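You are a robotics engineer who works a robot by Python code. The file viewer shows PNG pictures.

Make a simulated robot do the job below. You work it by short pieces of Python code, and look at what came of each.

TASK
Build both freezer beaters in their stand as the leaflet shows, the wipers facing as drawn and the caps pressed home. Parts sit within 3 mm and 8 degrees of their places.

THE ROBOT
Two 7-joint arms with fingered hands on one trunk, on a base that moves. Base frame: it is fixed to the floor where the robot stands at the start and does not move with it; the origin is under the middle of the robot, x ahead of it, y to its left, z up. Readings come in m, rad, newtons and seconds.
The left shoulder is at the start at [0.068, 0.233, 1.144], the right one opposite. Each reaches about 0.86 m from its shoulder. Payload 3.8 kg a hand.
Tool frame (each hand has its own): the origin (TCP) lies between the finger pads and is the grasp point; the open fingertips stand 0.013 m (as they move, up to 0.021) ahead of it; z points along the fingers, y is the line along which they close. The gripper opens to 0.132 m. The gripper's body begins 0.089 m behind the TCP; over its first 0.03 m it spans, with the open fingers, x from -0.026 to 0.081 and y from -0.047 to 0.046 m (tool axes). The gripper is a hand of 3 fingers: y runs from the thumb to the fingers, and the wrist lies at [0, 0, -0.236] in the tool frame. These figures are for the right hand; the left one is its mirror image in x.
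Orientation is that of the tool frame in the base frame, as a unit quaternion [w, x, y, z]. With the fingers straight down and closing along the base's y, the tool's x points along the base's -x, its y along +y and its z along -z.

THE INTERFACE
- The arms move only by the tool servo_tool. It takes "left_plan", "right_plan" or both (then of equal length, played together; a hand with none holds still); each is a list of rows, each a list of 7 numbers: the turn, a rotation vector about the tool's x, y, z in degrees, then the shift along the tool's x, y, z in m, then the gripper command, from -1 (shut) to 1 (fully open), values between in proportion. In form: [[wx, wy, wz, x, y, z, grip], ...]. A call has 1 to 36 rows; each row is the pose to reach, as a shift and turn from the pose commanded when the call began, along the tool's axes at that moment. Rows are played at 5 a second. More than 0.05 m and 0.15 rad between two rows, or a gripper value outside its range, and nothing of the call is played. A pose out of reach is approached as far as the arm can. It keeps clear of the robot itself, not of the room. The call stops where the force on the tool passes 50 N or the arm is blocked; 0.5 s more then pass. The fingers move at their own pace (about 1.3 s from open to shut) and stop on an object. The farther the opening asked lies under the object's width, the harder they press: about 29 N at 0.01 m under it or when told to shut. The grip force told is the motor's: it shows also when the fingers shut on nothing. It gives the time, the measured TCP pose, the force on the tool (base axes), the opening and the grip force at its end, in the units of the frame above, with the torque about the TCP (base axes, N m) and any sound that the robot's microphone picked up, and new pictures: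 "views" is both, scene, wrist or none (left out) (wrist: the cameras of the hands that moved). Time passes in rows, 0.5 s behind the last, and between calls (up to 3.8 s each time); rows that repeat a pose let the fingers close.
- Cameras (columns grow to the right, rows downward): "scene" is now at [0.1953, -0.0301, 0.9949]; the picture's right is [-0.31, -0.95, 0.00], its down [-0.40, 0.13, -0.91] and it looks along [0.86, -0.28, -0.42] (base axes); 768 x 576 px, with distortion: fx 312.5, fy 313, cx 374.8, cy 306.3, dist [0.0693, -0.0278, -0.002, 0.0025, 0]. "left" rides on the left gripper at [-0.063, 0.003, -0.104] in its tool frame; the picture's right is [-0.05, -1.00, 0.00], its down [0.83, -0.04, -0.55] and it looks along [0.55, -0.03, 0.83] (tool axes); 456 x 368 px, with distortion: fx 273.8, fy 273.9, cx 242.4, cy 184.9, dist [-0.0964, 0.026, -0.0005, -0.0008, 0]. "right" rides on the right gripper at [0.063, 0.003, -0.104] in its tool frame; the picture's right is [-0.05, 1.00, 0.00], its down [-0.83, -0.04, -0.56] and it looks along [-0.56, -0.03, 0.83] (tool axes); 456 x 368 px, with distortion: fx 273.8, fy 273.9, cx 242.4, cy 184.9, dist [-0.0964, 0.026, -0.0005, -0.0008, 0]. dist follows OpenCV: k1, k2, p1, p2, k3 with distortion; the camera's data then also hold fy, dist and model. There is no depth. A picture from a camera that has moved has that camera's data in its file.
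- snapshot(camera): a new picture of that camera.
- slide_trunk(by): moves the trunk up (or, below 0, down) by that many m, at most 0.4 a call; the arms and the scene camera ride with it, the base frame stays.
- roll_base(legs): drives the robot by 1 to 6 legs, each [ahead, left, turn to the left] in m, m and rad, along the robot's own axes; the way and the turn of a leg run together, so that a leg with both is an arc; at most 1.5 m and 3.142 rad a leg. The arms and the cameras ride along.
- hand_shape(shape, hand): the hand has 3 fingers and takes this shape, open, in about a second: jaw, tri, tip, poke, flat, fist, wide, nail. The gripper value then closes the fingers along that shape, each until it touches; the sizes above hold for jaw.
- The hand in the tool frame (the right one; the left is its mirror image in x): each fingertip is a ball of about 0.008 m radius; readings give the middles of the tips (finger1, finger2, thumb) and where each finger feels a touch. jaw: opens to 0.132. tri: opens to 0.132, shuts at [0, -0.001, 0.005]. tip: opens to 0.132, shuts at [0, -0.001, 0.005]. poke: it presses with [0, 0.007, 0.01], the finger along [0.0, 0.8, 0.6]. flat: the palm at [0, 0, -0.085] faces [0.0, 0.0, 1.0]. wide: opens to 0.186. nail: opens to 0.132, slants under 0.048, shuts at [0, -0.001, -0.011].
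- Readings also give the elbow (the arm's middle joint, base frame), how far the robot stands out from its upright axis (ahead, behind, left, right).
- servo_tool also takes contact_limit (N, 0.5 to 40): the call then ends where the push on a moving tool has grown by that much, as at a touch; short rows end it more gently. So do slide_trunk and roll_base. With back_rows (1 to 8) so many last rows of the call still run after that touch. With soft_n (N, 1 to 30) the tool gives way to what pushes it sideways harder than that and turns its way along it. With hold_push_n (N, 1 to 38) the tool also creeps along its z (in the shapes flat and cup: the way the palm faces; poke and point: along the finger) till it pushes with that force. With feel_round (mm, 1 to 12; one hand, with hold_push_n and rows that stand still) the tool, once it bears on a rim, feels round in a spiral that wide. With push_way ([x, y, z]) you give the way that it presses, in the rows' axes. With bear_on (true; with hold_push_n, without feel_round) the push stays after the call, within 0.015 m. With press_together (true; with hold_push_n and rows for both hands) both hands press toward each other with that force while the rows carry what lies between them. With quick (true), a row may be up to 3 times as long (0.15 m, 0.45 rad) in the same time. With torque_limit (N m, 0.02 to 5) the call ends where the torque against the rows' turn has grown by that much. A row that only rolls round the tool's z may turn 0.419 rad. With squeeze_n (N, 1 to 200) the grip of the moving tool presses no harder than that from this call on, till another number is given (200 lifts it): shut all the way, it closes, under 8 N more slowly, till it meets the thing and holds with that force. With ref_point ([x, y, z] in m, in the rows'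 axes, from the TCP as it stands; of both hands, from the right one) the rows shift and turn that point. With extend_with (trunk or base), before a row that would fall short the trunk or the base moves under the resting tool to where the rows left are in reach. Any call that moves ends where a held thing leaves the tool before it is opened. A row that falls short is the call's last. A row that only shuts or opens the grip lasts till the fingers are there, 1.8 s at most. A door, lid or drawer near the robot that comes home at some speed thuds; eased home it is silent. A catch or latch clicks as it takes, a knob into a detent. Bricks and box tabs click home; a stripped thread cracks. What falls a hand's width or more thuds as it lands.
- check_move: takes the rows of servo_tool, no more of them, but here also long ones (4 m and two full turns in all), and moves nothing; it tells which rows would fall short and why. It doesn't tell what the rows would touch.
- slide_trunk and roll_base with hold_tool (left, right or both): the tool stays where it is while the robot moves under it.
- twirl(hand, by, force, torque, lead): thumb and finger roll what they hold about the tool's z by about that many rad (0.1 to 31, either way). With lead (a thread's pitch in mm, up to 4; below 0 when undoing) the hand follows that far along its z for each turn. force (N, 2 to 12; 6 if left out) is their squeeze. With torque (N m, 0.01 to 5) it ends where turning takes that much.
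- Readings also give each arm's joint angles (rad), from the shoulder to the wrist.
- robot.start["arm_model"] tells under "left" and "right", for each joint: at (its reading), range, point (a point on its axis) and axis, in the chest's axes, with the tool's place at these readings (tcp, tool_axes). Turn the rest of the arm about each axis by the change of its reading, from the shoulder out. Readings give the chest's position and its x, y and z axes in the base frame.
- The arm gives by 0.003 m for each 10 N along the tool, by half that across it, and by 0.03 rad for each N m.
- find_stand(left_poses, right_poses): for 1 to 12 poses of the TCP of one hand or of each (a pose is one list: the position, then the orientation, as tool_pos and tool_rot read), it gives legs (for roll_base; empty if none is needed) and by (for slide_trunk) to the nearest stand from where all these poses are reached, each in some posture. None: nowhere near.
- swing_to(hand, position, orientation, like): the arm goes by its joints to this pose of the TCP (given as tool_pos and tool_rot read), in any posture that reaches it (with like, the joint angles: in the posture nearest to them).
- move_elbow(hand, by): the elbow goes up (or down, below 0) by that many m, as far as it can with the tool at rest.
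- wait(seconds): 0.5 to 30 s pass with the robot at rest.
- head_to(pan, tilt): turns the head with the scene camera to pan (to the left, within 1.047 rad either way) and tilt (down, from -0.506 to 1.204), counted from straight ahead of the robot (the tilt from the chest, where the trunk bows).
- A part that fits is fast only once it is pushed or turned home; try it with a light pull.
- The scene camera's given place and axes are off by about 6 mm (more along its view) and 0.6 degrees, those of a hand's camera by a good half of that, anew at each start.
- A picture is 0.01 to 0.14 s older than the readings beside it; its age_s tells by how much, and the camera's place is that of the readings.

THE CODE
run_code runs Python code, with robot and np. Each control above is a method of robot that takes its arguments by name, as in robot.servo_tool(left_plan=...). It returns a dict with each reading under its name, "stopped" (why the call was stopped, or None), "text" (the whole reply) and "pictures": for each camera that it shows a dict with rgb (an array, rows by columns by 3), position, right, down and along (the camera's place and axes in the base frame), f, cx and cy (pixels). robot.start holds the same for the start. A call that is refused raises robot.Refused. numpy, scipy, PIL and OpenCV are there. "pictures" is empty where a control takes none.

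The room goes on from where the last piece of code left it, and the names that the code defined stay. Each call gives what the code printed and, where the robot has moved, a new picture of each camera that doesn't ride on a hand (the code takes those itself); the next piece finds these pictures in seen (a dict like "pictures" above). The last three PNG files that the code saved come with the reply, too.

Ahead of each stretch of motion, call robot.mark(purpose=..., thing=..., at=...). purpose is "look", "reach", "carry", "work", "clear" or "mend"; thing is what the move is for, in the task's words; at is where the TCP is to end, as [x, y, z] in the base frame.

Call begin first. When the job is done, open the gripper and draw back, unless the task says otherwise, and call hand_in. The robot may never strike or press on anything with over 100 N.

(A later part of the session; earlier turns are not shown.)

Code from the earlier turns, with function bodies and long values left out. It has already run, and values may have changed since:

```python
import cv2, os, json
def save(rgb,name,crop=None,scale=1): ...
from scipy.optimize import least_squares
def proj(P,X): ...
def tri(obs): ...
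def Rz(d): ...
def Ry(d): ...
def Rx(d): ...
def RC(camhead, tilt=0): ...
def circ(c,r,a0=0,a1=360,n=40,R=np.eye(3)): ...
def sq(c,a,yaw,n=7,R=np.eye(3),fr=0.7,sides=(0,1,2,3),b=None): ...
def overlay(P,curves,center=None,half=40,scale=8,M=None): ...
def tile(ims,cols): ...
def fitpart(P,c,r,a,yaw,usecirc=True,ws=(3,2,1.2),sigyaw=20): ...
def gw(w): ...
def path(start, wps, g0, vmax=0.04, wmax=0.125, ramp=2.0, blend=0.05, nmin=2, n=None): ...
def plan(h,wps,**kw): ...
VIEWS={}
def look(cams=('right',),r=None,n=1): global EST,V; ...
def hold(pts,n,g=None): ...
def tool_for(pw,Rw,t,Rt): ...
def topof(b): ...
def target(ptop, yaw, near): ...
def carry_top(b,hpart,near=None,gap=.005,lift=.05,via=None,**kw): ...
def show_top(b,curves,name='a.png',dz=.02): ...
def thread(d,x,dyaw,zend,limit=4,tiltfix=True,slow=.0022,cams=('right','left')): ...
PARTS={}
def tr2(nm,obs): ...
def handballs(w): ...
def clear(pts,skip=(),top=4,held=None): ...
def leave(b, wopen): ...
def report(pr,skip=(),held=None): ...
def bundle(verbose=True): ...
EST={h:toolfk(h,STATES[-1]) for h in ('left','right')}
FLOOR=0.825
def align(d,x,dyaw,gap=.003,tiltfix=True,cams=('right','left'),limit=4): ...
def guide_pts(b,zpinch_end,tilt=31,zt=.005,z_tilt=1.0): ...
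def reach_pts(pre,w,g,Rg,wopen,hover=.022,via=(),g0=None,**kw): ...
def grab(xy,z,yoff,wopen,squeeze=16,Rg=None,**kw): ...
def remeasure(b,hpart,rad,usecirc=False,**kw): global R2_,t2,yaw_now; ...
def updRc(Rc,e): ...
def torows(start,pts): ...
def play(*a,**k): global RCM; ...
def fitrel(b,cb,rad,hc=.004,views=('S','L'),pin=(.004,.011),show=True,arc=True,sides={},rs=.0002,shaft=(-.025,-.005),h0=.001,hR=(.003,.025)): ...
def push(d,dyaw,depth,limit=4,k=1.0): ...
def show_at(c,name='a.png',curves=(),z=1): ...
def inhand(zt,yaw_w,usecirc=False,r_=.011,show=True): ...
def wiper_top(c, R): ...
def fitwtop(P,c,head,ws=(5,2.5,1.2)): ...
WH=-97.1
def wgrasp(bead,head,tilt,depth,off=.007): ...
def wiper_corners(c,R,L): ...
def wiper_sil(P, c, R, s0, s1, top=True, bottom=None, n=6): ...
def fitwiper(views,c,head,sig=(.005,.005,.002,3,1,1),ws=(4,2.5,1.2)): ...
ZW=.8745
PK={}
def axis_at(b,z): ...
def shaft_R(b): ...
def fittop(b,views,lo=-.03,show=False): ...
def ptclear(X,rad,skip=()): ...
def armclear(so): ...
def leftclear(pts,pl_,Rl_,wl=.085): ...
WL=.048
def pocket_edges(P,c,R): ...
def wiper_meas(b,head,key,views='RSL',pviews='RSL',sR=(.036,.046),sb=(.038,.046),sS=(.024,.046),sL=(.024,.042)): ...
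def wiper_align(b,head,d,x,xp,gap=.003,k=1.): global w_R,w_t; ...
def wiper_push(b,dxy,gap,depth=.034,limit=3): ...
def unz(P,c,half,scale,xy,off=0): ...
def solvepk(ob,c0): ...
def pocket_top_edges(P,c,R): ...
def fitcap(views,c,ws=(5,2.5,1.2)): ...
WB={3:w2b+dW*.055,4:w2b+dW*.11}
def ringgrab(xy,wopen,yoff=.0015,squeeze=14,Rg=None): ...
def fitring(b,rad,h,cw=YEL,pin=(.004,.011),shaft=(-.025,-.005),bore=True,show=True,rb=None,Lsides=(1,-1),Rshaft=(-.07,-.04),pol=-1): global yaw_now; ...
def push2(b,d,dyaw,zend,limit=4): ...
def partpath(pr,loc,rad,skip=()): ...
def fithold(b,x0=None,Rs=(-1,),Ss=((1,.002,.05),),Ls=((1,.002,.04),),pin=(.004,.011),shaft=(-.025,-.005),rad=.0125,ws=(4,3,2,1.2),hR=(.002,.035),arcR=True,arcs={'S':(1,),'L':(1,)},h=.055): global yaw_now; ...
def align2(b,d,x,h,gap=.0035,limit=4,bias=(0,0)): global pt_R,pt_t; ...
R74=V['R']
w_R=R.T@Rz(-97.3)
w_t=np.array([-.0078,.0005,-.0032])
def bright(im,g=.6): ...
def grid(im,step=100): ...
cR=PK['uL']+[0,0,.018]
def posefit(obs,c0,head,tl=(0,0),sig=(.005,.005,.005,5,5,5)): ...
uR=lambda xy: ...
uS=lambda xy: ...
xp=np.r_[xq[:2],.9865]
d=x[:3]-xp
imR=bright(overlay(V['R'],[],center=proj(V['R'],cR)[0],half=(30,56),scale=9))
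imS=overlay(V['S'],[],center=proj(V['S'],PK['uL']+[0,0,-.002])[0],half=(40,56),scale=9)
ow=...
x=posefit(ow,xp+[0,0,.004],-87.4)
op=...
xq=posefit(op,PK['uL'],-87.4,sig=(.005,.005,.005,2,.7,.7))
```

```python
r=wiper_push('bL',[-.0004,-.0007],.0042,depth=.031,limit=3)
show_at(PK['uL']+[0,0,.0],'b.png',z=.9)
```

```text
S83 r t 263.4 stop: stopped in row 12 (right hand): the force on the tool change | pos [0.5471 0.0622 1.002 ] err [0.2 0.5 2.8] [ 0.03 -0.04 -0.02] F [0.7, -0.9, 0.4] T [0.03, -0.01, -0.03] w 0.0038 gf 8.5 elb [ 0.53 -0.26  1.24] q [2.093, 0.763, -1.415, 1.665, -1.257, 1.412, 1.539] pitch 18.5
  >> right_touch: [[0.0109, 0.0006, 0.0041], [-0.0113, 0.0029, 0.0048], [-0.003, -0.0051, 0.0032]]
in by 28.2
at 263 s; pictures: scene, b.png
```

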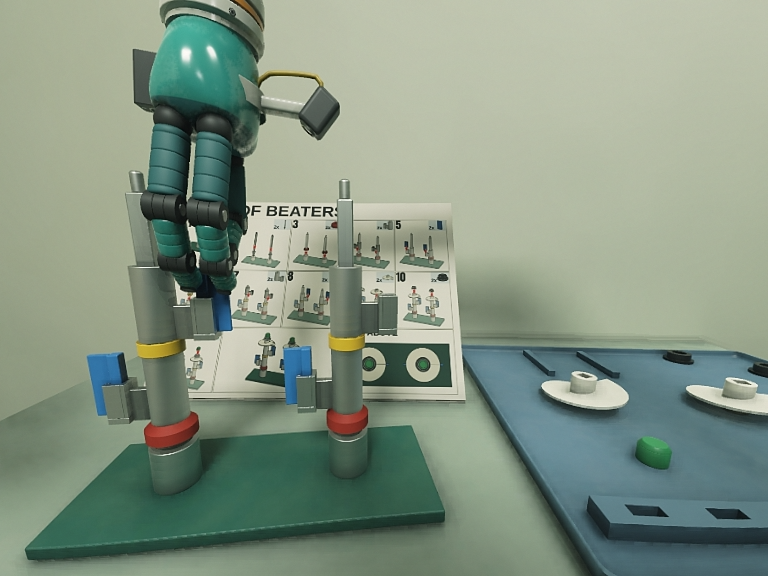

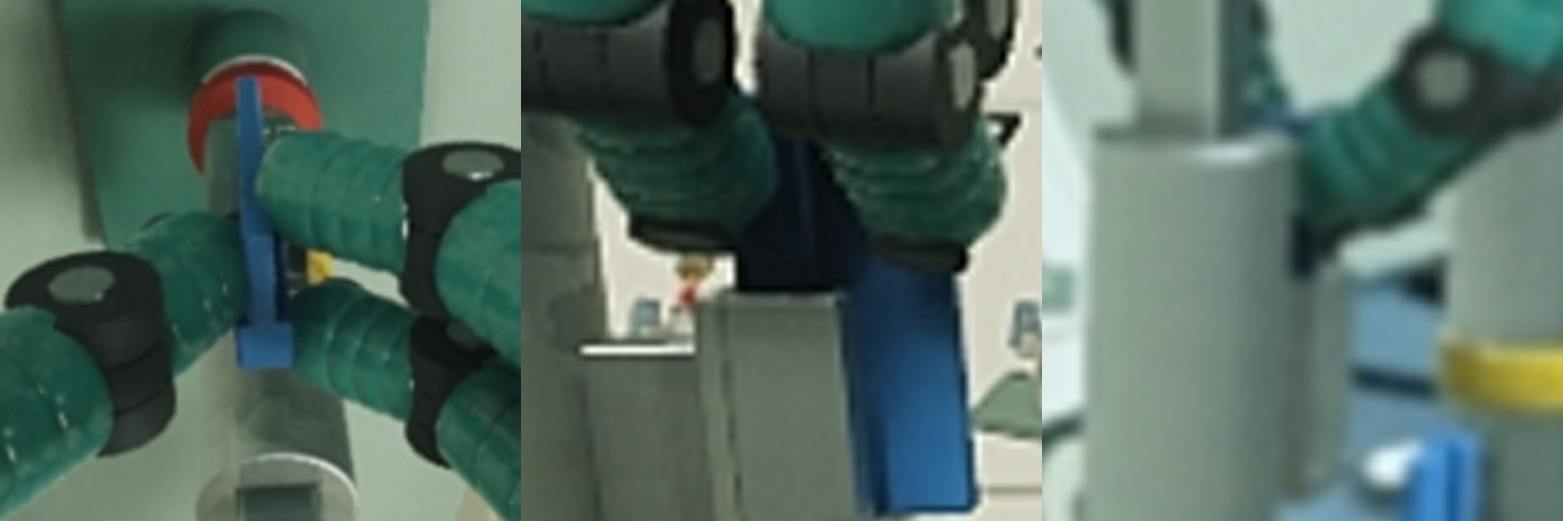

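```python
p,R=EST['right']
PARTS['UwL']=(PK['uL'][:2]+[0,-.006],.011,1.006,.95)
pre=[(p,R,gw(.022))]*2
g,Rg=wgrasp(np.r_[WB[4][:2]+[.0003,-.0005],ZW],WH,6,.008,.0068)
w=[(p+[0,0,.045],R,None),([.487,.05,1.048],None,None),([.483,-.06,1.045],None,None),([.495,-.2,1.02],None,None)]
pr=pre+path((p,R),w+[(g+[0,0,.066],Rg,gw(.022)),(g+[0,0,.026],Rg,gw(.022))],gw(.022),blend=.03,vmax=.042)
report(pr,skip=('w4_0','w4_1','w4_2'));print(clear(pr[3:],('w4_0','w4_1','w4_2'),top=6))
```

```text
rows 19 margins [0.79 0.26 0.86 0.1  1.47 0.53 1.3 ] err 0.0 elbow z 1.24 1.28 end [ 1.67  2.28 -1.71  2.36 -1.39  1.08  0.74]
[('UwL', 0, 0), ('UpL', 8, 0), ('sR', 10, 6), ('UhL', 13, 0)]
[('sR', 10, 3), ('UwL', 21, 0), ('sL', 24, 0), ('UhL', 32, 0), ('UhR', 42, 3), ('UpL', 43, 0)]
at 263 s; pictures: none, as the robot has not moved
```

```python
w=[(p+[0,0,.045],R,None),([.475,.055,1.048],None,None),([.473,-.06,1.045],None,None),([.495,-.2,1.02],None,None)]
pr=pre+path((p,R),w+[(g+[0,0,.066],Rg,gw(.022)),(g+[0,0,.026],Rg,gw(.022))],gw(.022),blend=.03,vmax=.042)
report(pr[0:],skip=('w4_0','w4_1','w4_2','UwL'))
robot.mark(purpose='reach',thing='wiper',at=[float(v) for v in g])
r=play(pr,cams=('right','left'))
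bead=np.r_[WB[4],ZW]
xw,iw,ims=fitwiper([(V['R'],.002,.03,True,None)],bead,WH,sig=(.005,.005,.0003,3,.5,.5));print(xw,iw)
save(tile([ims[0],V['R']['rgb']],2),'a.png',scale=1.5)
for b in ('bL','bR'): fittop(b,[V['S'],V['L']])
```

```text
rows 19 margins [0.78 0.26 0.86 0.1  1.47 0.53 1.27] err 0.0 elbow z 1.24 1.28 end [ 1.67  2.27 -1.7   2.36 -1.39  1.08  0.74]
[('UpL', 8, 0), ('UhL', 13, 0), ('sL', 19, 0), ('sR', 21, 7)]
S84 r t 268.4 stop:  | pos [ 0.4655 -0.4128  0.8974] err [-1.2  0.3  0.5] [-0.03  0.18  0.08] F [0.5, -0.7, -0.5] T [0.0, 0.01, -0.02] w 0.0229 gf 0.1 elb [ 0.23 -0.58  1.25] q [1.649, 2.276, -1.689, 2.36, -1.384, 1.08, 0.735] pitch 18.52
[  0.468   -0.4057   0.8741 -96.3012   0.4      0.9026] (0.39, 20, 21)
bL top [0.5453 0.1036] off boss mm [ 0.8 -0.1] (0.35, 64, 64)
bR top [ 0.5516 -0.0364] off boss mm [ 0.8 -0.1] (0.24, 63, 64)
at 268 s; pictures: scene, a.png
```

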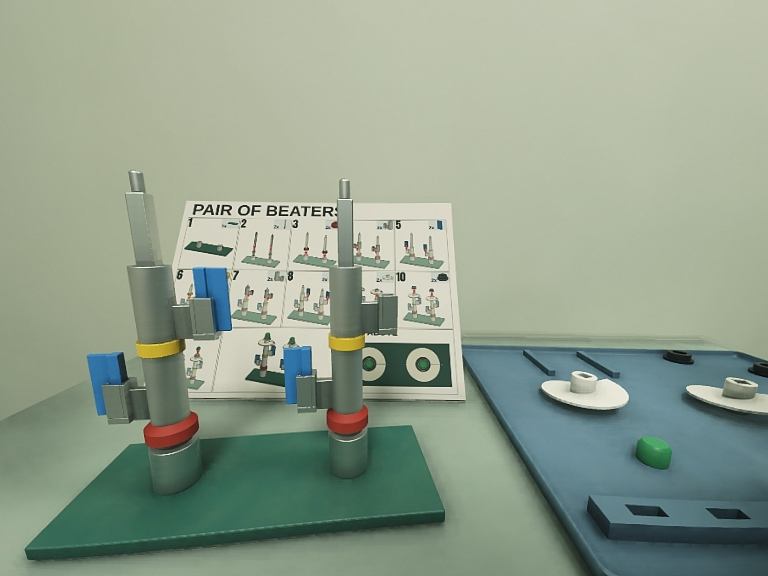

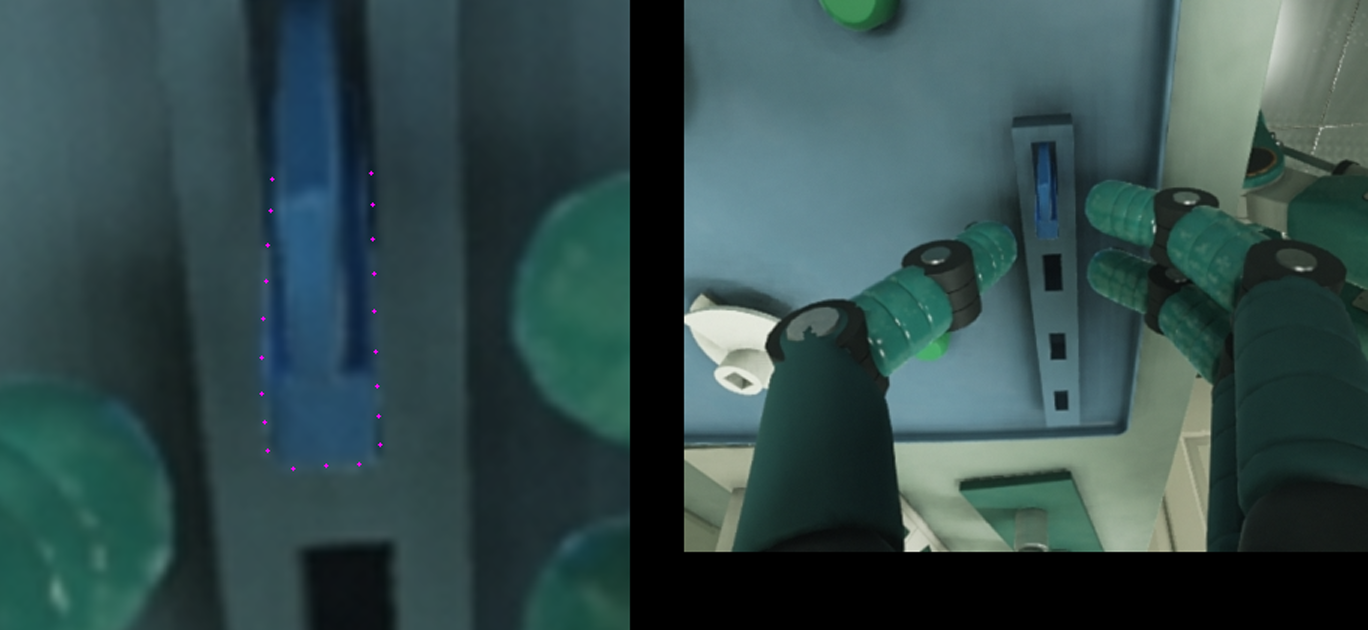

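```python
w_t_prev,w_R_prev=w_t.copy(),w_R.copy();print(w_t_prev)
bead=np.array([.4677,-.4052,ZW])
g,Rg=wgrasp(bead,-97.1,6,.008,.0068)
pts=plan('right',[(g+[0,0,.008],Rg,gw(.022)),(g,Rg,gw(.022))],vmax=.012,blend=.006,ramp=1.5)
r=play(hold(hold(pts,1),2,-1),squeeze_n=10,cams=('right','left'))
p,R=EST['right']
im=overlay(V['R'],[sq(bead,.0075,-97.1)[0]],center=proj(V['R'],bead)[0],half=40,scale=10);save(grid(bright(im)),'a.png');print(R.T@(bead-p))
```

```text
[-0.0075 -0.0001 -0.0029]
S85 r t 271.0 stop:  | pos [ 0.4665 -0.4124  0.87  ] err [-0.3 -0.  -1. ] [-0.06  0.07  0.11] F [-0.3, -0.1, 0.5] T [0.02, 0.01, 0.01] w 0.0042 gf 9.9 elb [ 0.24 -0.58  1.25] q [1.599, 2.225, -1.744, 2.351, -1.454, 0.984, 0.764] pitch 18.52
  >> right_mean force: [-0.07, -0.13, 0.22] | right_touch: [[0.011, 0.0023, 0.0041], [-0.0116, 0.0032, 0.0051], [-0.003, -0.0037, 0.004]]
[-0.0077 -0.0003 -0.0037]
at 271 s; pictures: scene, a.png
```

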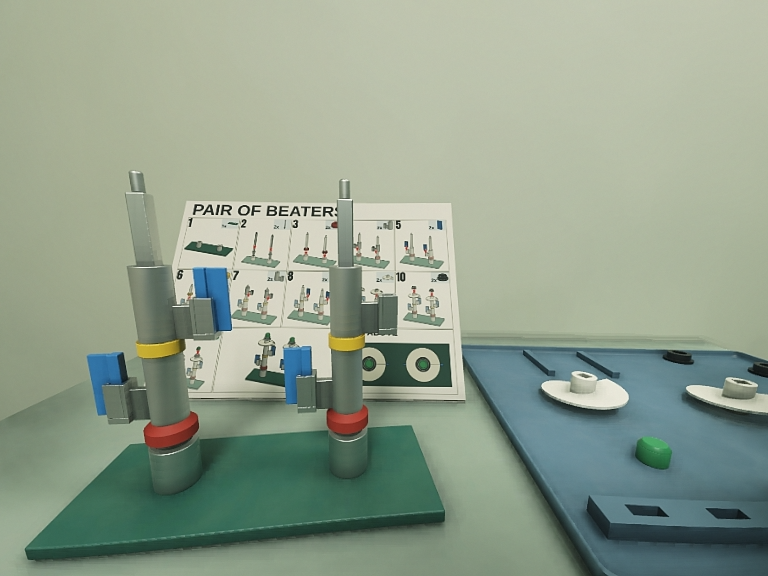

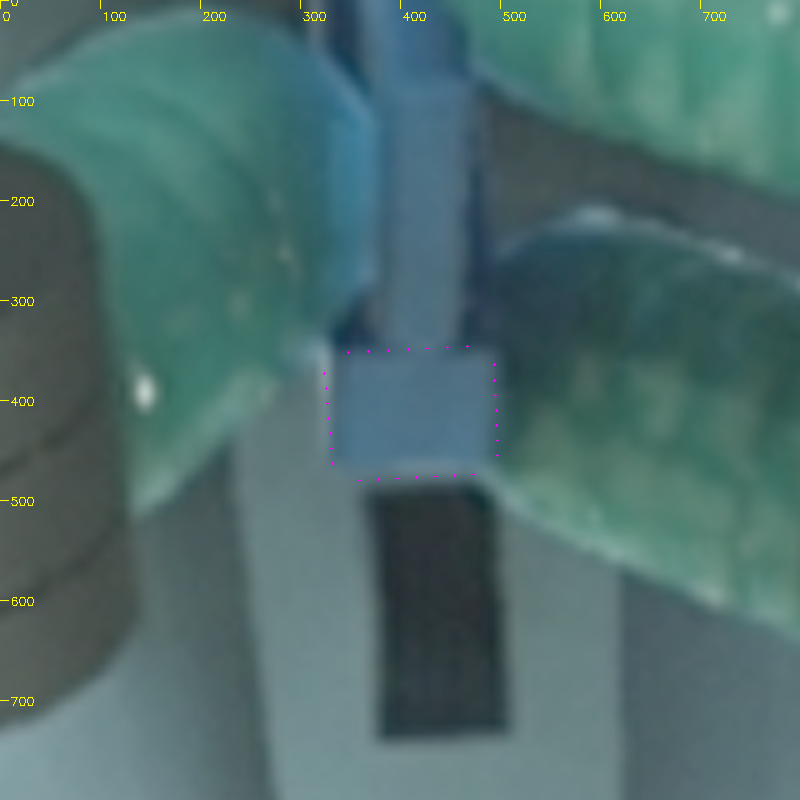

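```python
w_t=R.T@(bead-p)+[.0002,.0002,0];w_R=R.T@Rz(-101.3)
for k in ('w4_0','w4_1','w4_2'):PARTS.pop(k)
Rw=shaft_R('bR')@Rz(-87.4);pe,Re=tool_for(PK['uR']+Rw[:,2]*(WL+.007),Rw,w_t,w_R)
w=[(p+[0,0,.055],R,-1),(pe+[-.005,-.05,.014],Re,-1),(pe+[0,0,.008],Re,-1),(pe,Re,-1)]
pr=path((p,R),w,-1,blend=.03,vmax=.036,ramp=3);so=report(pr,held=.006)
loc=[w_t+w_R@[a,0,-z] for a in (0,.014) for z in (.0,.024,.044)];print(partpath(pr,loc,.005))
robot.mark(purpose='carry',thing='wiper',at=[float(pe[0]),float(pe[1]),1.002])
r=play(pr,cams=('right','left'))
def pockpics(key):
    global cR,cS
    cR=PK[key]+[0,0,.018];cS=PK[key]+[0,0,-.002]
    imR=bright(overlay(V['R'],[],center=proj(V['R'],cR)[0],half=(30,56),scale=9))
    imS=overlay(V['S'],[],center=proj(V['S'],cS)[0],half=(40,56),scale=9)
    save(grid(tile([imR,imS],2)),'a.png')
uR=lambda xy:unz(V['R'],cR,(30,56),9,xy);uS=lambda xy:unz(V['S'],cS,(40,56),9,xy,720)
pockpics('uR')
```

```text
rows 15 margins [0.92 0.28 0.84 0.12 1.42 0.47 1.64] err 0.0 elbow z 1.24 1.25 end [ 2.03  1.18 -1.31  1.96 -1.2   1.51  1.36]
[('sR', 16, 14), ('rack14', 24, 0), ('UhR', 24, 14), ('rack13', 25, 0)]
[('UpR', 7, 74), ('UhR', 15, 74), ('sR', 22, 74)]
S86 r t 274.4 stop:  | pos [ 0.5539 -0.0798  1.0348] err [ 0.1 -3.  -2.7] [ 0.08 -0.1  -0.45] F [-0.2, -0.3, -0.2] T [0.01, 0.01, -0.01] w 0.0031 gf 6.9 elb [ 0.5  -0.4   1.26] q [1.991, 1.182, -1.311, 1.962, -1.225, 1.496, 1.365] pitch 17.37
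  >> right_touch: [[0.011, 0.0013, 0.006], [-0.0107, 0.0024, 0.0044], [-0.0036, -0.0047, 0.004]]
at 274 s; pictures: scene, a.png
```

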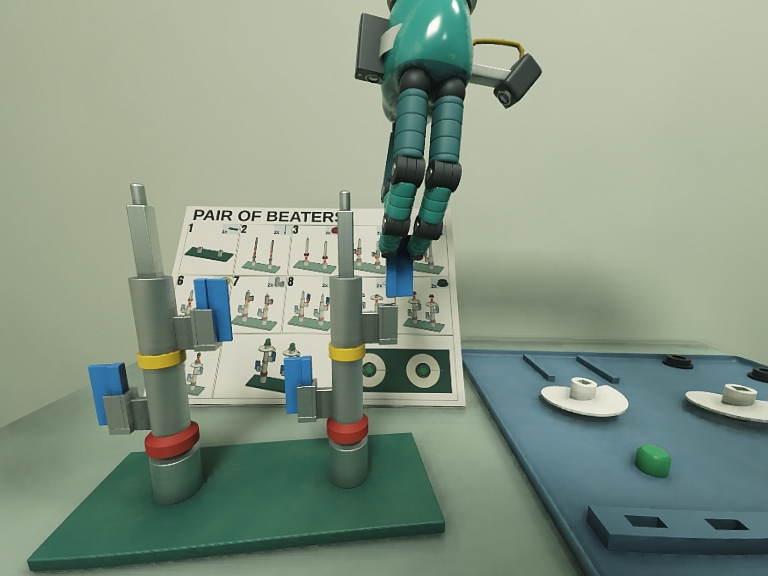

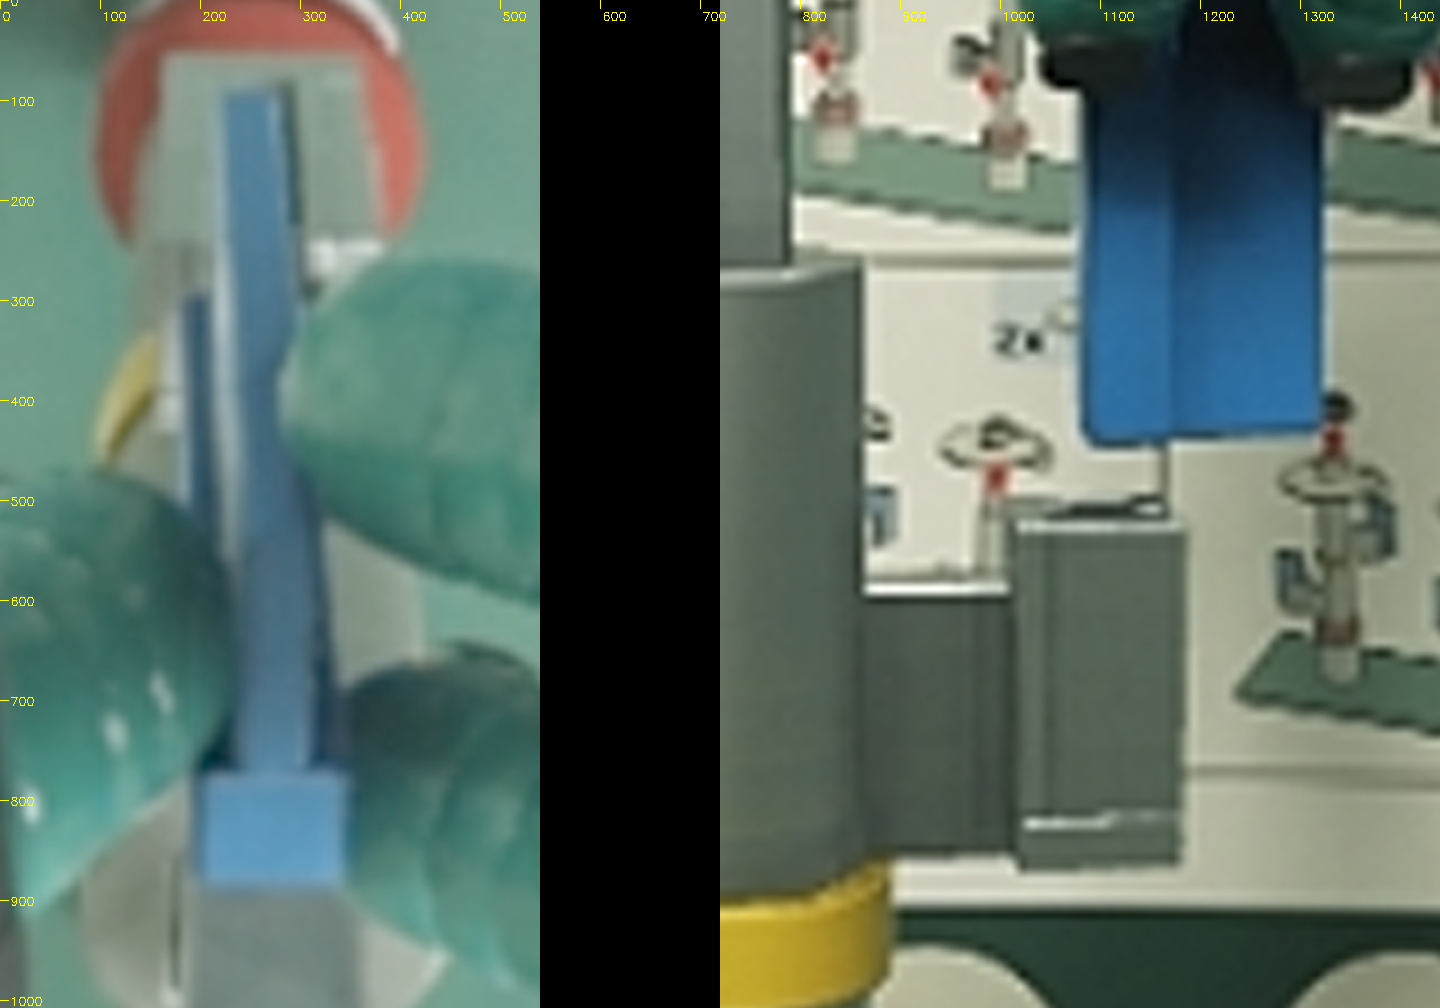

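```python
ow=[(V['R'],uR(a),l) for a,l in (((199,887),(-3.75,3.75,48)),((347,885),(-3.75,-3.75,48)),((198,776),(3.75,3.75,48)),((346,773),(3.75,-3.75,48)),((222,94),(17,2,0)),((278,92),(17,-2,0)),((181,300),(3.75,3.75,0)))]
ow+=[(V['S'],uS(a),l) for a,l in (((1090,448),(-3.75,-3.75,0)),((1174,445),(3.75,-3.75,0)),((1321,435),(17,-2,0)),((1080,438),(-3.75,3.75,0)),((1324,110),(17,-2,27)),((1083,110),(-3.75,3.75,27)))]
x=posefit(ow,PK['uR']+[0,-.003,.005],-87.4)
op=[(V['R'],uR(a),l) for a,l in (((163,57),(7.5,7.5,-31.5)),((360,57),(7.5,-7.5,-31.5)),((135,242),(7.5,7.5,0)),((384,240),(7.5,-7.5,0)))]
op+=[(V['S'],uS(a),l) for a,l in (((1017,530),(-7.5,-7.5,0)),((1188,529),(7.5,-7.5,0)),((1167,497),(7.5,7.5,0)),((1018,872),(-7.5,-7.5,-31.5)),((1182,865),(7.5,-7.5,-31.5)))]
xq=posefit(op,PK['uR'],-87.4,sig=(.005,.005,.005,2,.7,.7));print(np.round((x[:3]-xq[:3])*1e3,2))
```

```text
[  0.5551  -0.0733   0.9913 -87.7741  -0.9357  -1.5903] res px [-0.1  0.2 -0.2  0.2 -0.  -0.2  0.6 -0.  -1.   0.7  0.1  0.9  0.4 -0.5  0.6 -0.1  0.4 -0.1 -0.3  0.1  0.4 -0.9  0.1  2.9  0.   2.8]
[  0.5535  -0.0699   0.9847 -87.9423   0.1624   0.1391] res px [-0.1 -0.1 -0.1  0.2  1.8 -0.1 -0.6  0.5  0.6  0.1  0.2 -0.1 -0.6 -0.1  0.1 -0.   0.   0.3]
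[ 1.57 -3.34  6.65]
at 274 s; pictures: none, as the robot has not moved
```

```python
x[4]=-.5;x[5]=-1.4;xp=np.r_[xq[:2],.9855];d=x[:3]-xp
r=wiper_align('bR',-87.4,d,x,xp,gap=.003,k=.85)
pockpics('uR')
```

```text
S87 r t 275.3 stop:  | pos [ 0.5552 -0.0757  1.0339] err [1.4 1.6 2. ] [-0.01 -0.15  0.36] F [0.0, 0.1, 0.1] T [0.02, 0.02, 0.03] w 0.0031 gf 7.3 elb [ 0.5  -0.39  1.25] q [1.981, 1.169, -1.307, 1.932, -1.206, 1.497, 1.335] pitch 17.36
  >> right_touch: [[0.0107, 0.0021, 0.0047], [-0.0104, 0.0017, 0.0055], [-0.0031, -0.0047, 0.004]]
at 275 s; pictures: scene, a.png
```

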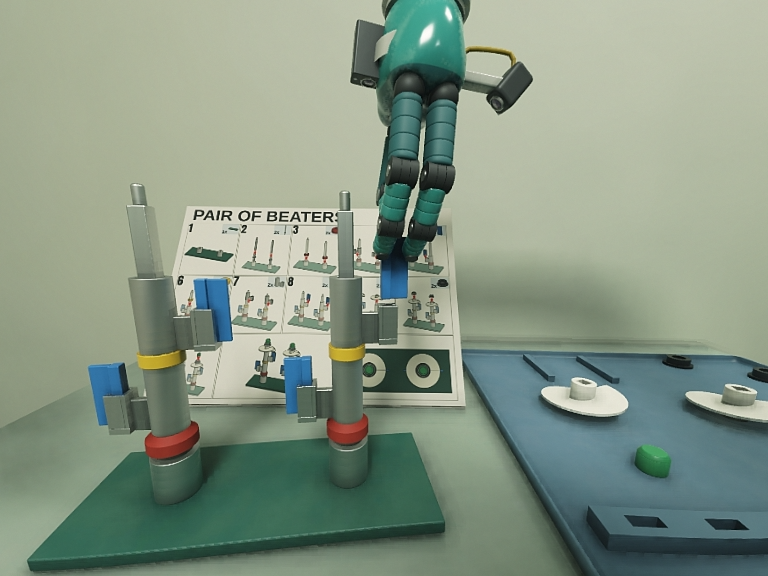

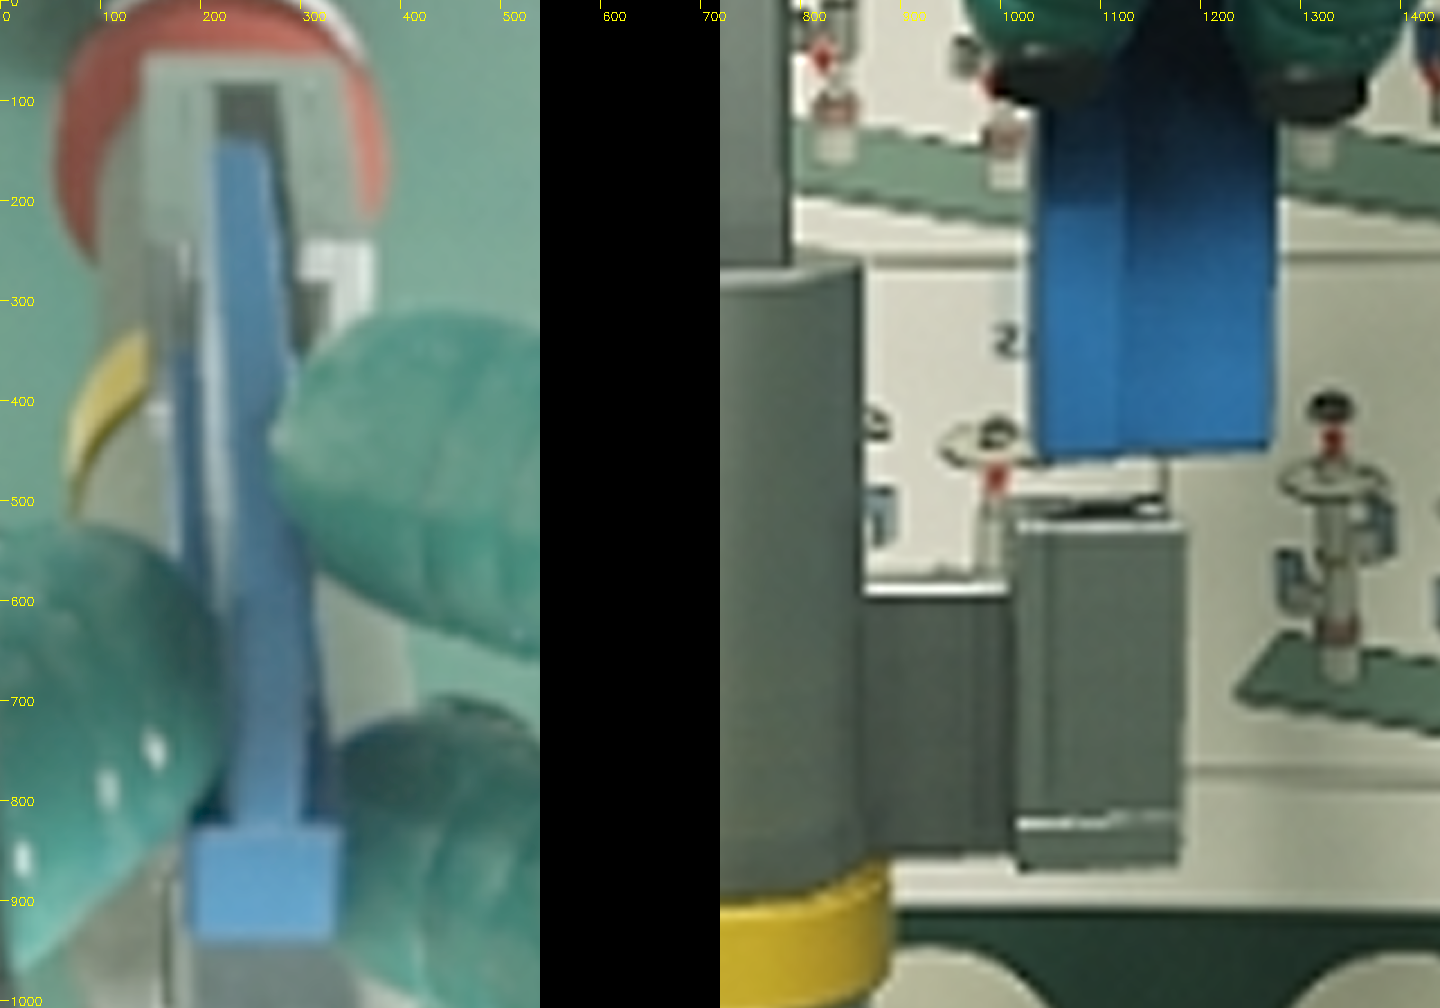

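```python
ow=[(V['R'],uR(a),l) for a,l in (((188,941),(-3.75,3.75,48)),((336,940),(-3.75,-3.75,48)),((187,829),(3.75,3.75,48)),((337,827),(3.75,-3.75,48)),((212,141),(17,2,0)),((266,140),(17,-2,0)),((169,350),(3.75,3.75,0)))]
ow+=[(V['S'],uS(a),l) for a,l in (((1040,462),(-3.75,-3.75,0)),((1124,460),(3.75,-3.75,0)),((1272,452),(17,-2,0)),((1031,453),(-3.75,3.75,0)))]
x=posefit(ow,PK['uR']+[0,0,.004],-87.4)
op=[(V['R'],uR(a),l) for a,l in (((141,58),(7.5,7.5,-31.5)),((340,57),(7.5,-7.5,-31.5)),((143,242),(7.5,7.5,0)),((375,240),(7.5,-7.5,0)))]
op+=[(V['S'],uS(a),l) for a,l in (((1017,530),(-7.5,-7.5,0)),((1188,529),(7.5,-7.5,0)),((1167,497),(7.5,7.5,0)),((1018,872),(-7.5,-7.5,-31.5)),((1182,865),(7.5,-7.5,-31.5)))]
xq=posefit(op,PK['uR'],-87.4,sig=(.005,.005,.005,2,.7,.7));d=x[:3]-xq[:3];print(np.round(d*1e3,2))
if np.abs(d[:2]).max()<.0025:
    r=wiper_push('bR',-d[:2]*.8,.0045,depth=.031,limit=3)
    show_at(PK['uR']+[0,0,.0],'b.png',z=.9)
```

```text
[  0.5555  -0.0687   0.9897 -87.4221  -1.1039  -0.3891] res px [-0.1 -0.  -0.3 -0.1  0.1 -0.   0.3  0.  -1.2  1.1  0.1  1.2  0.3 -0.6  0.5  0.3  0.3  0.1 -0.5  0.1  0.3 -0.5]
[  0.5536  -0.0698   0.9847 -87.4481   0.1911  -0.2308] res px [-0.  -0.2  0.1  0.  -0.  -0.1 -0.   0.2  0.5  0.1  0.1 -0.1 -0.8 -0.2 -0.1 -0.1 -0.1  0.2]
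[1.86 1.06 4.97]
S88 r t 278.5 stop: stopped in row 12 (right hand): the force on the tool change | pos [ 0.5541 -0.0757  1.0022] err [0.5 0.8 3.9] [ 0.06 -0.14  0.11] F [0.4, -0.9, 1.9] T [0.02, -0.01, -0.02] w 0.0031 gf 8.4 elb [ 0.51 -0.39  1.24] q [1.925, 1.164, -1.328, 1.969, -1.267, 1.442, 1.349] pitch 17.35
  >> right_touch: [[0.0111, 0.0023, 0.0037], [-0.0107, 0.0019, 0.0054], [-0.0035, -0.0049, 0.0043]]
in by 27.1
at 278 s; pictures: scene, b.png
```

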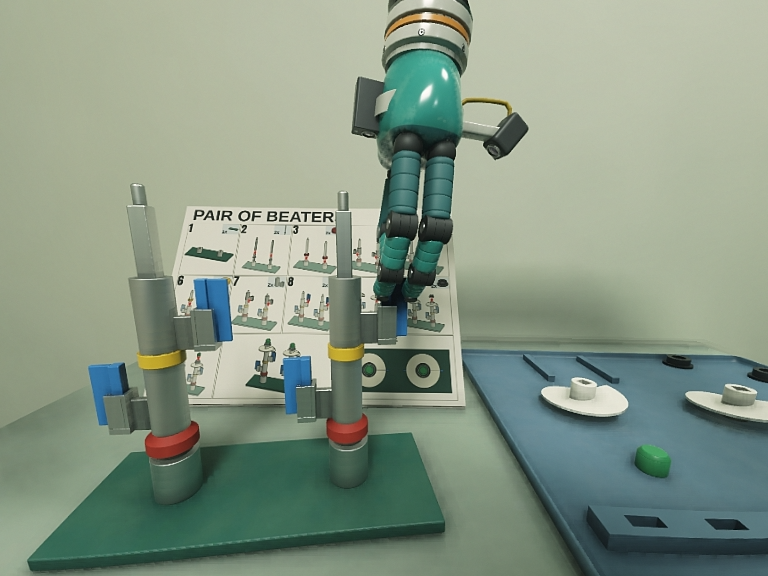

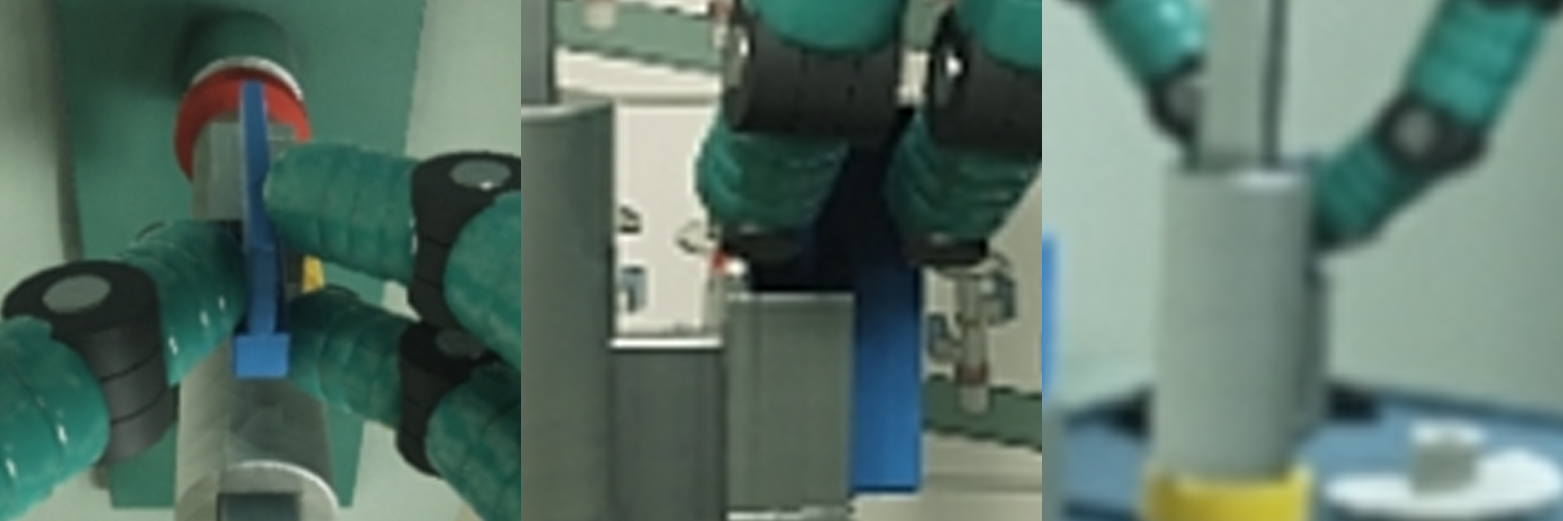

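```python
c1=np.array([.6614,-.3306,.845]);c2=np.array([.6349,-.5018,.845])
ims=[overlay(R74,[],center=proj(R74,c2)[0],half=66,scale=4),overlay(R74,[],center=proj(R74,c1)[0],half=44,scale=6),overlay(V['S'],[],center=proj(V['S'],c1)[0],half=52.8,scale=5)]
save(tile(ims,3),'a.png')
print([ (k,np.round(P['position'],2)) for k,P in VIEWS.items() if k[0] in 'RL' and int(k[1:])<25] if isinstance(VIEWS,dict) else type(VIEWS))
```

```text
[('L0', array([ 0.5 , -0.07,  1.13])), ('R0', array([ 0.21, -0.34,  1.23])), ('L2', array([0.4 , 0.37, 1.06])), ('R2', array([ 0.73, -0.5 ,  1.  ])), ('L1', array([ 0.6 , -0.  ,  1.13])), ('R1', array([ 0.39, -0.34,  1.23])), ('R3', array([ 0.73, -0.5 ,  1.  ])), ('R4', array([ 0.74, -0.48,  0.94])), ('R5', array([ 0.74, -0.48,  0.93])), ('R6', array([0.55, 0.02, 1.1 ])), ('L6', array([0.4 , 0.37, 1.06])), ('R7', array([0.55, 0.01, 1.08])), ('L7', array([0.4 , 0.37, 1.05])), ('R8', array([0.55, 0.01, 1.04])), ('L8', array([0.4 , 0.37, 1.06])), ('R9', array([ 0.79, -0.49,  0.97])), ('L9', array([0.4 , 0.37, 1.06])), ('R10', array([ 0.79, -0.49,  0.93])), ('R11', array([ 0.79, -0.49,  0.93])), ('R12', array([ 0.56, -0.13,  1.09])), ('L12', array([0.4 , 0.37, 1.06])), ('R13', array([ 0.55, -0.12,  1.08])), ('L13', array([0.4 , 0.37, 1.06])), ('R14', array([ 0.55, -0.12,  1.05])), ('L14', array([0.4 , 0.37, 1.06])), ('R15', array([ 0.56, -0.12,  1.05])), ('L15', array([0.4 , 0.37, 1.06])), ('R16', array([ 0.56, -0.12,  1.05])), ('L16', array([0.4 , 0.37, 1.06])), ('R17', array([ 0.57, -0.33,  0.97])), ('L17', array([0.4 , 0.37, 1.06])), ('R18', array([ 0.57, -0.33,  0.97])), ('L18', array([0.4 , 0.37, 1.06])), ('R19', array([ 0.65, -0.31,  0.95])), ('R20', array([ 0.65, -0.31,  0.95])), ('R21', array([ 0.64, -0.31,  0.95])), ('R22', array([ 0.64,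 -0.31,  0.95])), ('R23', array([ 0.64, -0.31,  0.97])), ('R24', array([0.56, 0.05, 1.2 ])), ('L24', array([0.4 , 0.37, 1.06]))]
at 278 s; pictures: a.png
```

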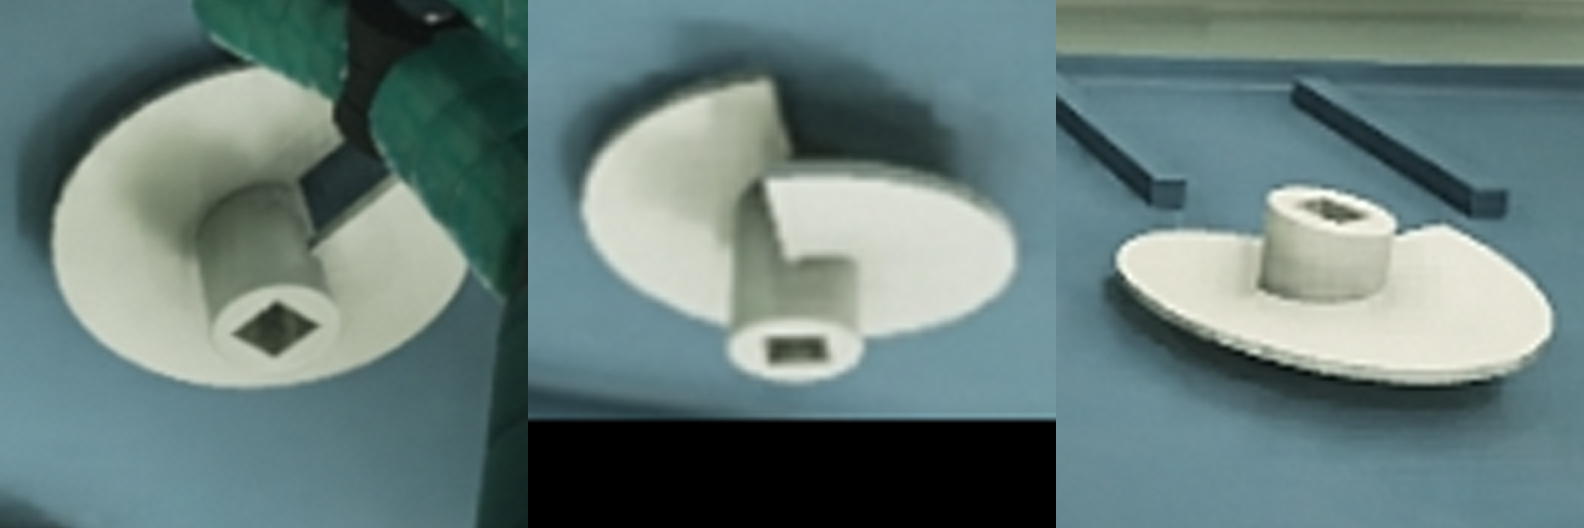

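```python
hi,e=tri([(V['S'],unz(V['S'],c1,52.8,5,(1447,226),1056)),(R74,unz(R74,c1,44,6,(765,180),528))]);print('high end',hi,e)
ht,e=tri([(V['S'],unz(V['S'],c1,52.8,5,(1333,210),1056)),(R74,unz(R74,c1,44,6,(797,350),528))]);print('hub top',ht,e)
print('r,head',np.linalg.norm((hi-ht)[:2]),np.degrees(np.arctan2(*(hi-ht)[1::-1])))
def helix(c,seam,z0,pitch,r=.044,a0=0,a1=360,n=60,Rr=np.eye(3)):
    a=np.linspace(a0,a1,n);th=np.radians(seam+a);N=np.c_[np.cos(th),np.sin(th),0*a];T=np.c_[-np.sin(th),np.cos(th),0*a+pitch/2/np.pi/r]
    return np.array(c)+(r*N+np.c_[0*a,0*a,z0+pitch*a/360])@Rr.T,T@Rr.T,N@Rr.T
ims=[]
for P,c,h_,s_,cc,seam in ((R74,c2,66,4,(.6355,-.5025),-105),(R74,c1,44,6,ht[:2],-69),(V['S'],c1,52.8,5,ht[:2],-69)):
    b0=np.r_[cc,FLOOR]
    ims.append(overlay(P,[helix(b0,seam,.008,.020)[0],helix(b0,seam,.008,.020,.012,n=24)[0],circ(b0+[0,0,.036],.012,n=20)[0]],center=proj(P,c)[0],half=h_,scale=s_))
save(tile(ims,3),'a.png')
```

```text
high end [ 0.6757 -0.3727  0.8495] [array([-0.4, -0.4]), array([ 0.4, -0.4])]
hub top [ 0.6615 -0.331   0.861 ] [array([-0.1, -0.1]), array([ 0.1, -0.1])]
r,head 0.04405856177616412 -71.30962069332249
at 278 s; pictures: a.png
```

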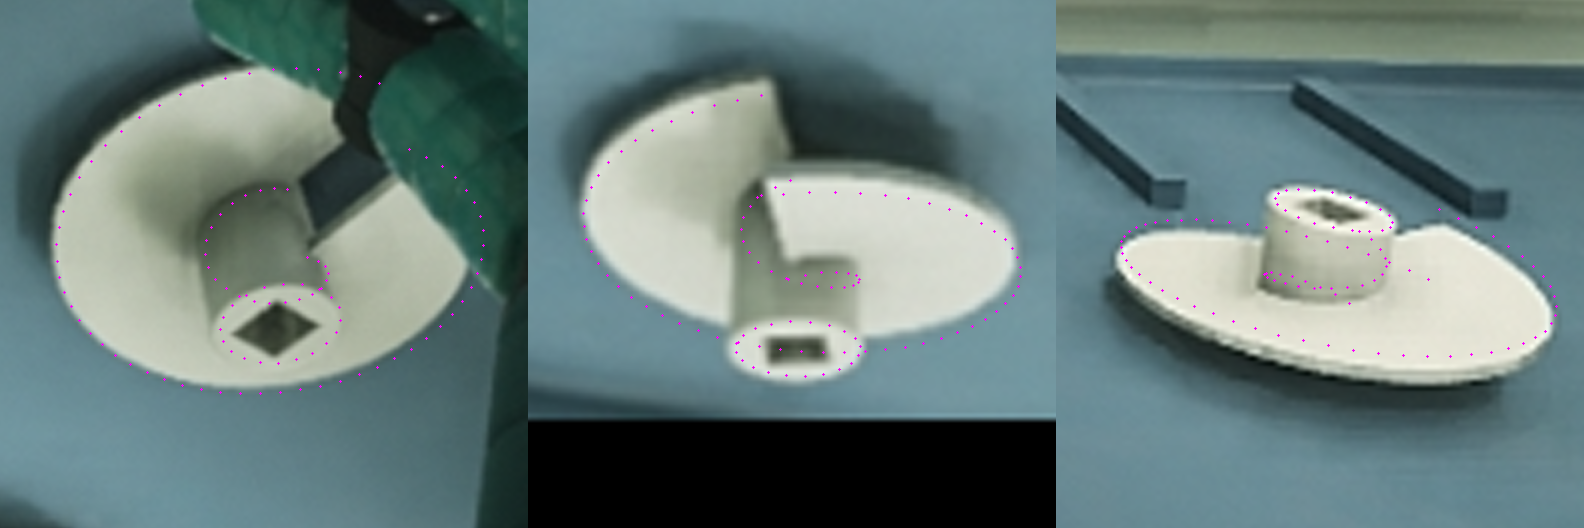

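```python
p,R=EST['right']
PARTS['UwR']=(PK['uR'][:2]+[0,-.006],.011,1.006,.95)
PARTS['d1']=(ht[:2],.045,.8495,0);PARTS['d2']=(np.array([.6355,-.5025]),.045,.8495,0)
pre=[(p,R,gw(.022))]*2
Rg=RC(-90);g=np.r_[ht[:2],.862]-Rg[:,1]*.002
w=[(p+[0,0,.04],R,None),(p+[.02,-.07,.045],R,None)]
pr=pre+path((p,R),w+[(g+[0,0,.064],Rg,gw(.038)),(g+[0,0,.024],Rg,gw(.038))],gw(.022),blend=.03,vmax=.042)
report(pr[2:],skip=('d1h',));print(clear(pr[3:],('d1h',)))
robot.mark(purpose='reach',thing='helix disc',at=[float(v) for v in g])
r=play(pr,cams=('right','left'))
x,info,im=fitpart(V['R'],np.r_[ht[:2],.861],.012,.0128,21,ws=(5,3,2,1.2));print(x,info);xy1=x.copy()
save(tile([im,cv2.resize(V['R']['rgb'],None,fx=1.8,fy=1.8)],2),'a.png')
for b in ('bL','bR'): fittop(b,[V['S'],V['L']],lo=-.03)
```

```text
rows 11 margins [0.99 1.   1.11 0.55 1.44 0.47 1.66] err 0.0 elbow z 1.2 1.25 end [ 1.59  1.54 -1.46  1.72 -1.43  1.29  0.77]
[('UwR', 1, 0), ('UhR', 13, 0), ('UpR', 16, 0), ('sR', 19, 0)]
[('UwR', 23, 0), ('d1', 23, 9), ('sR', 28, 0), ('UhR', 34, 0)]
S89 r t 282.5 stop:  | pos [ 0.6639 -0.3313  0.8861] err [ 0.3 -0.4  0.1] [0.15 0.24 0.11] F [-0.5, -0.2, 0.3] T [-0.02, -0.02, 0.01] w 0.0377 gf 0.1 elb [ 0.43 -0.51  1.2 ] q [1.595, 1.553, -1.44, 1.724, -1.421, 1.307, 0.761] pitch 17.99
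[ 0.6615 -0.3304  0.0126  0.0126 18.7192] (0.34, 59, 68)
bL top [0.5454 0.1037] off boss mm [ 0.9 -0. ] (0.38, 64, 64)
bR top [ 0.5521 -0.0363] off boss mm [1.3 0. ] (0.22, 59, 64)
at 282 s; pictures: scene, a.png
```

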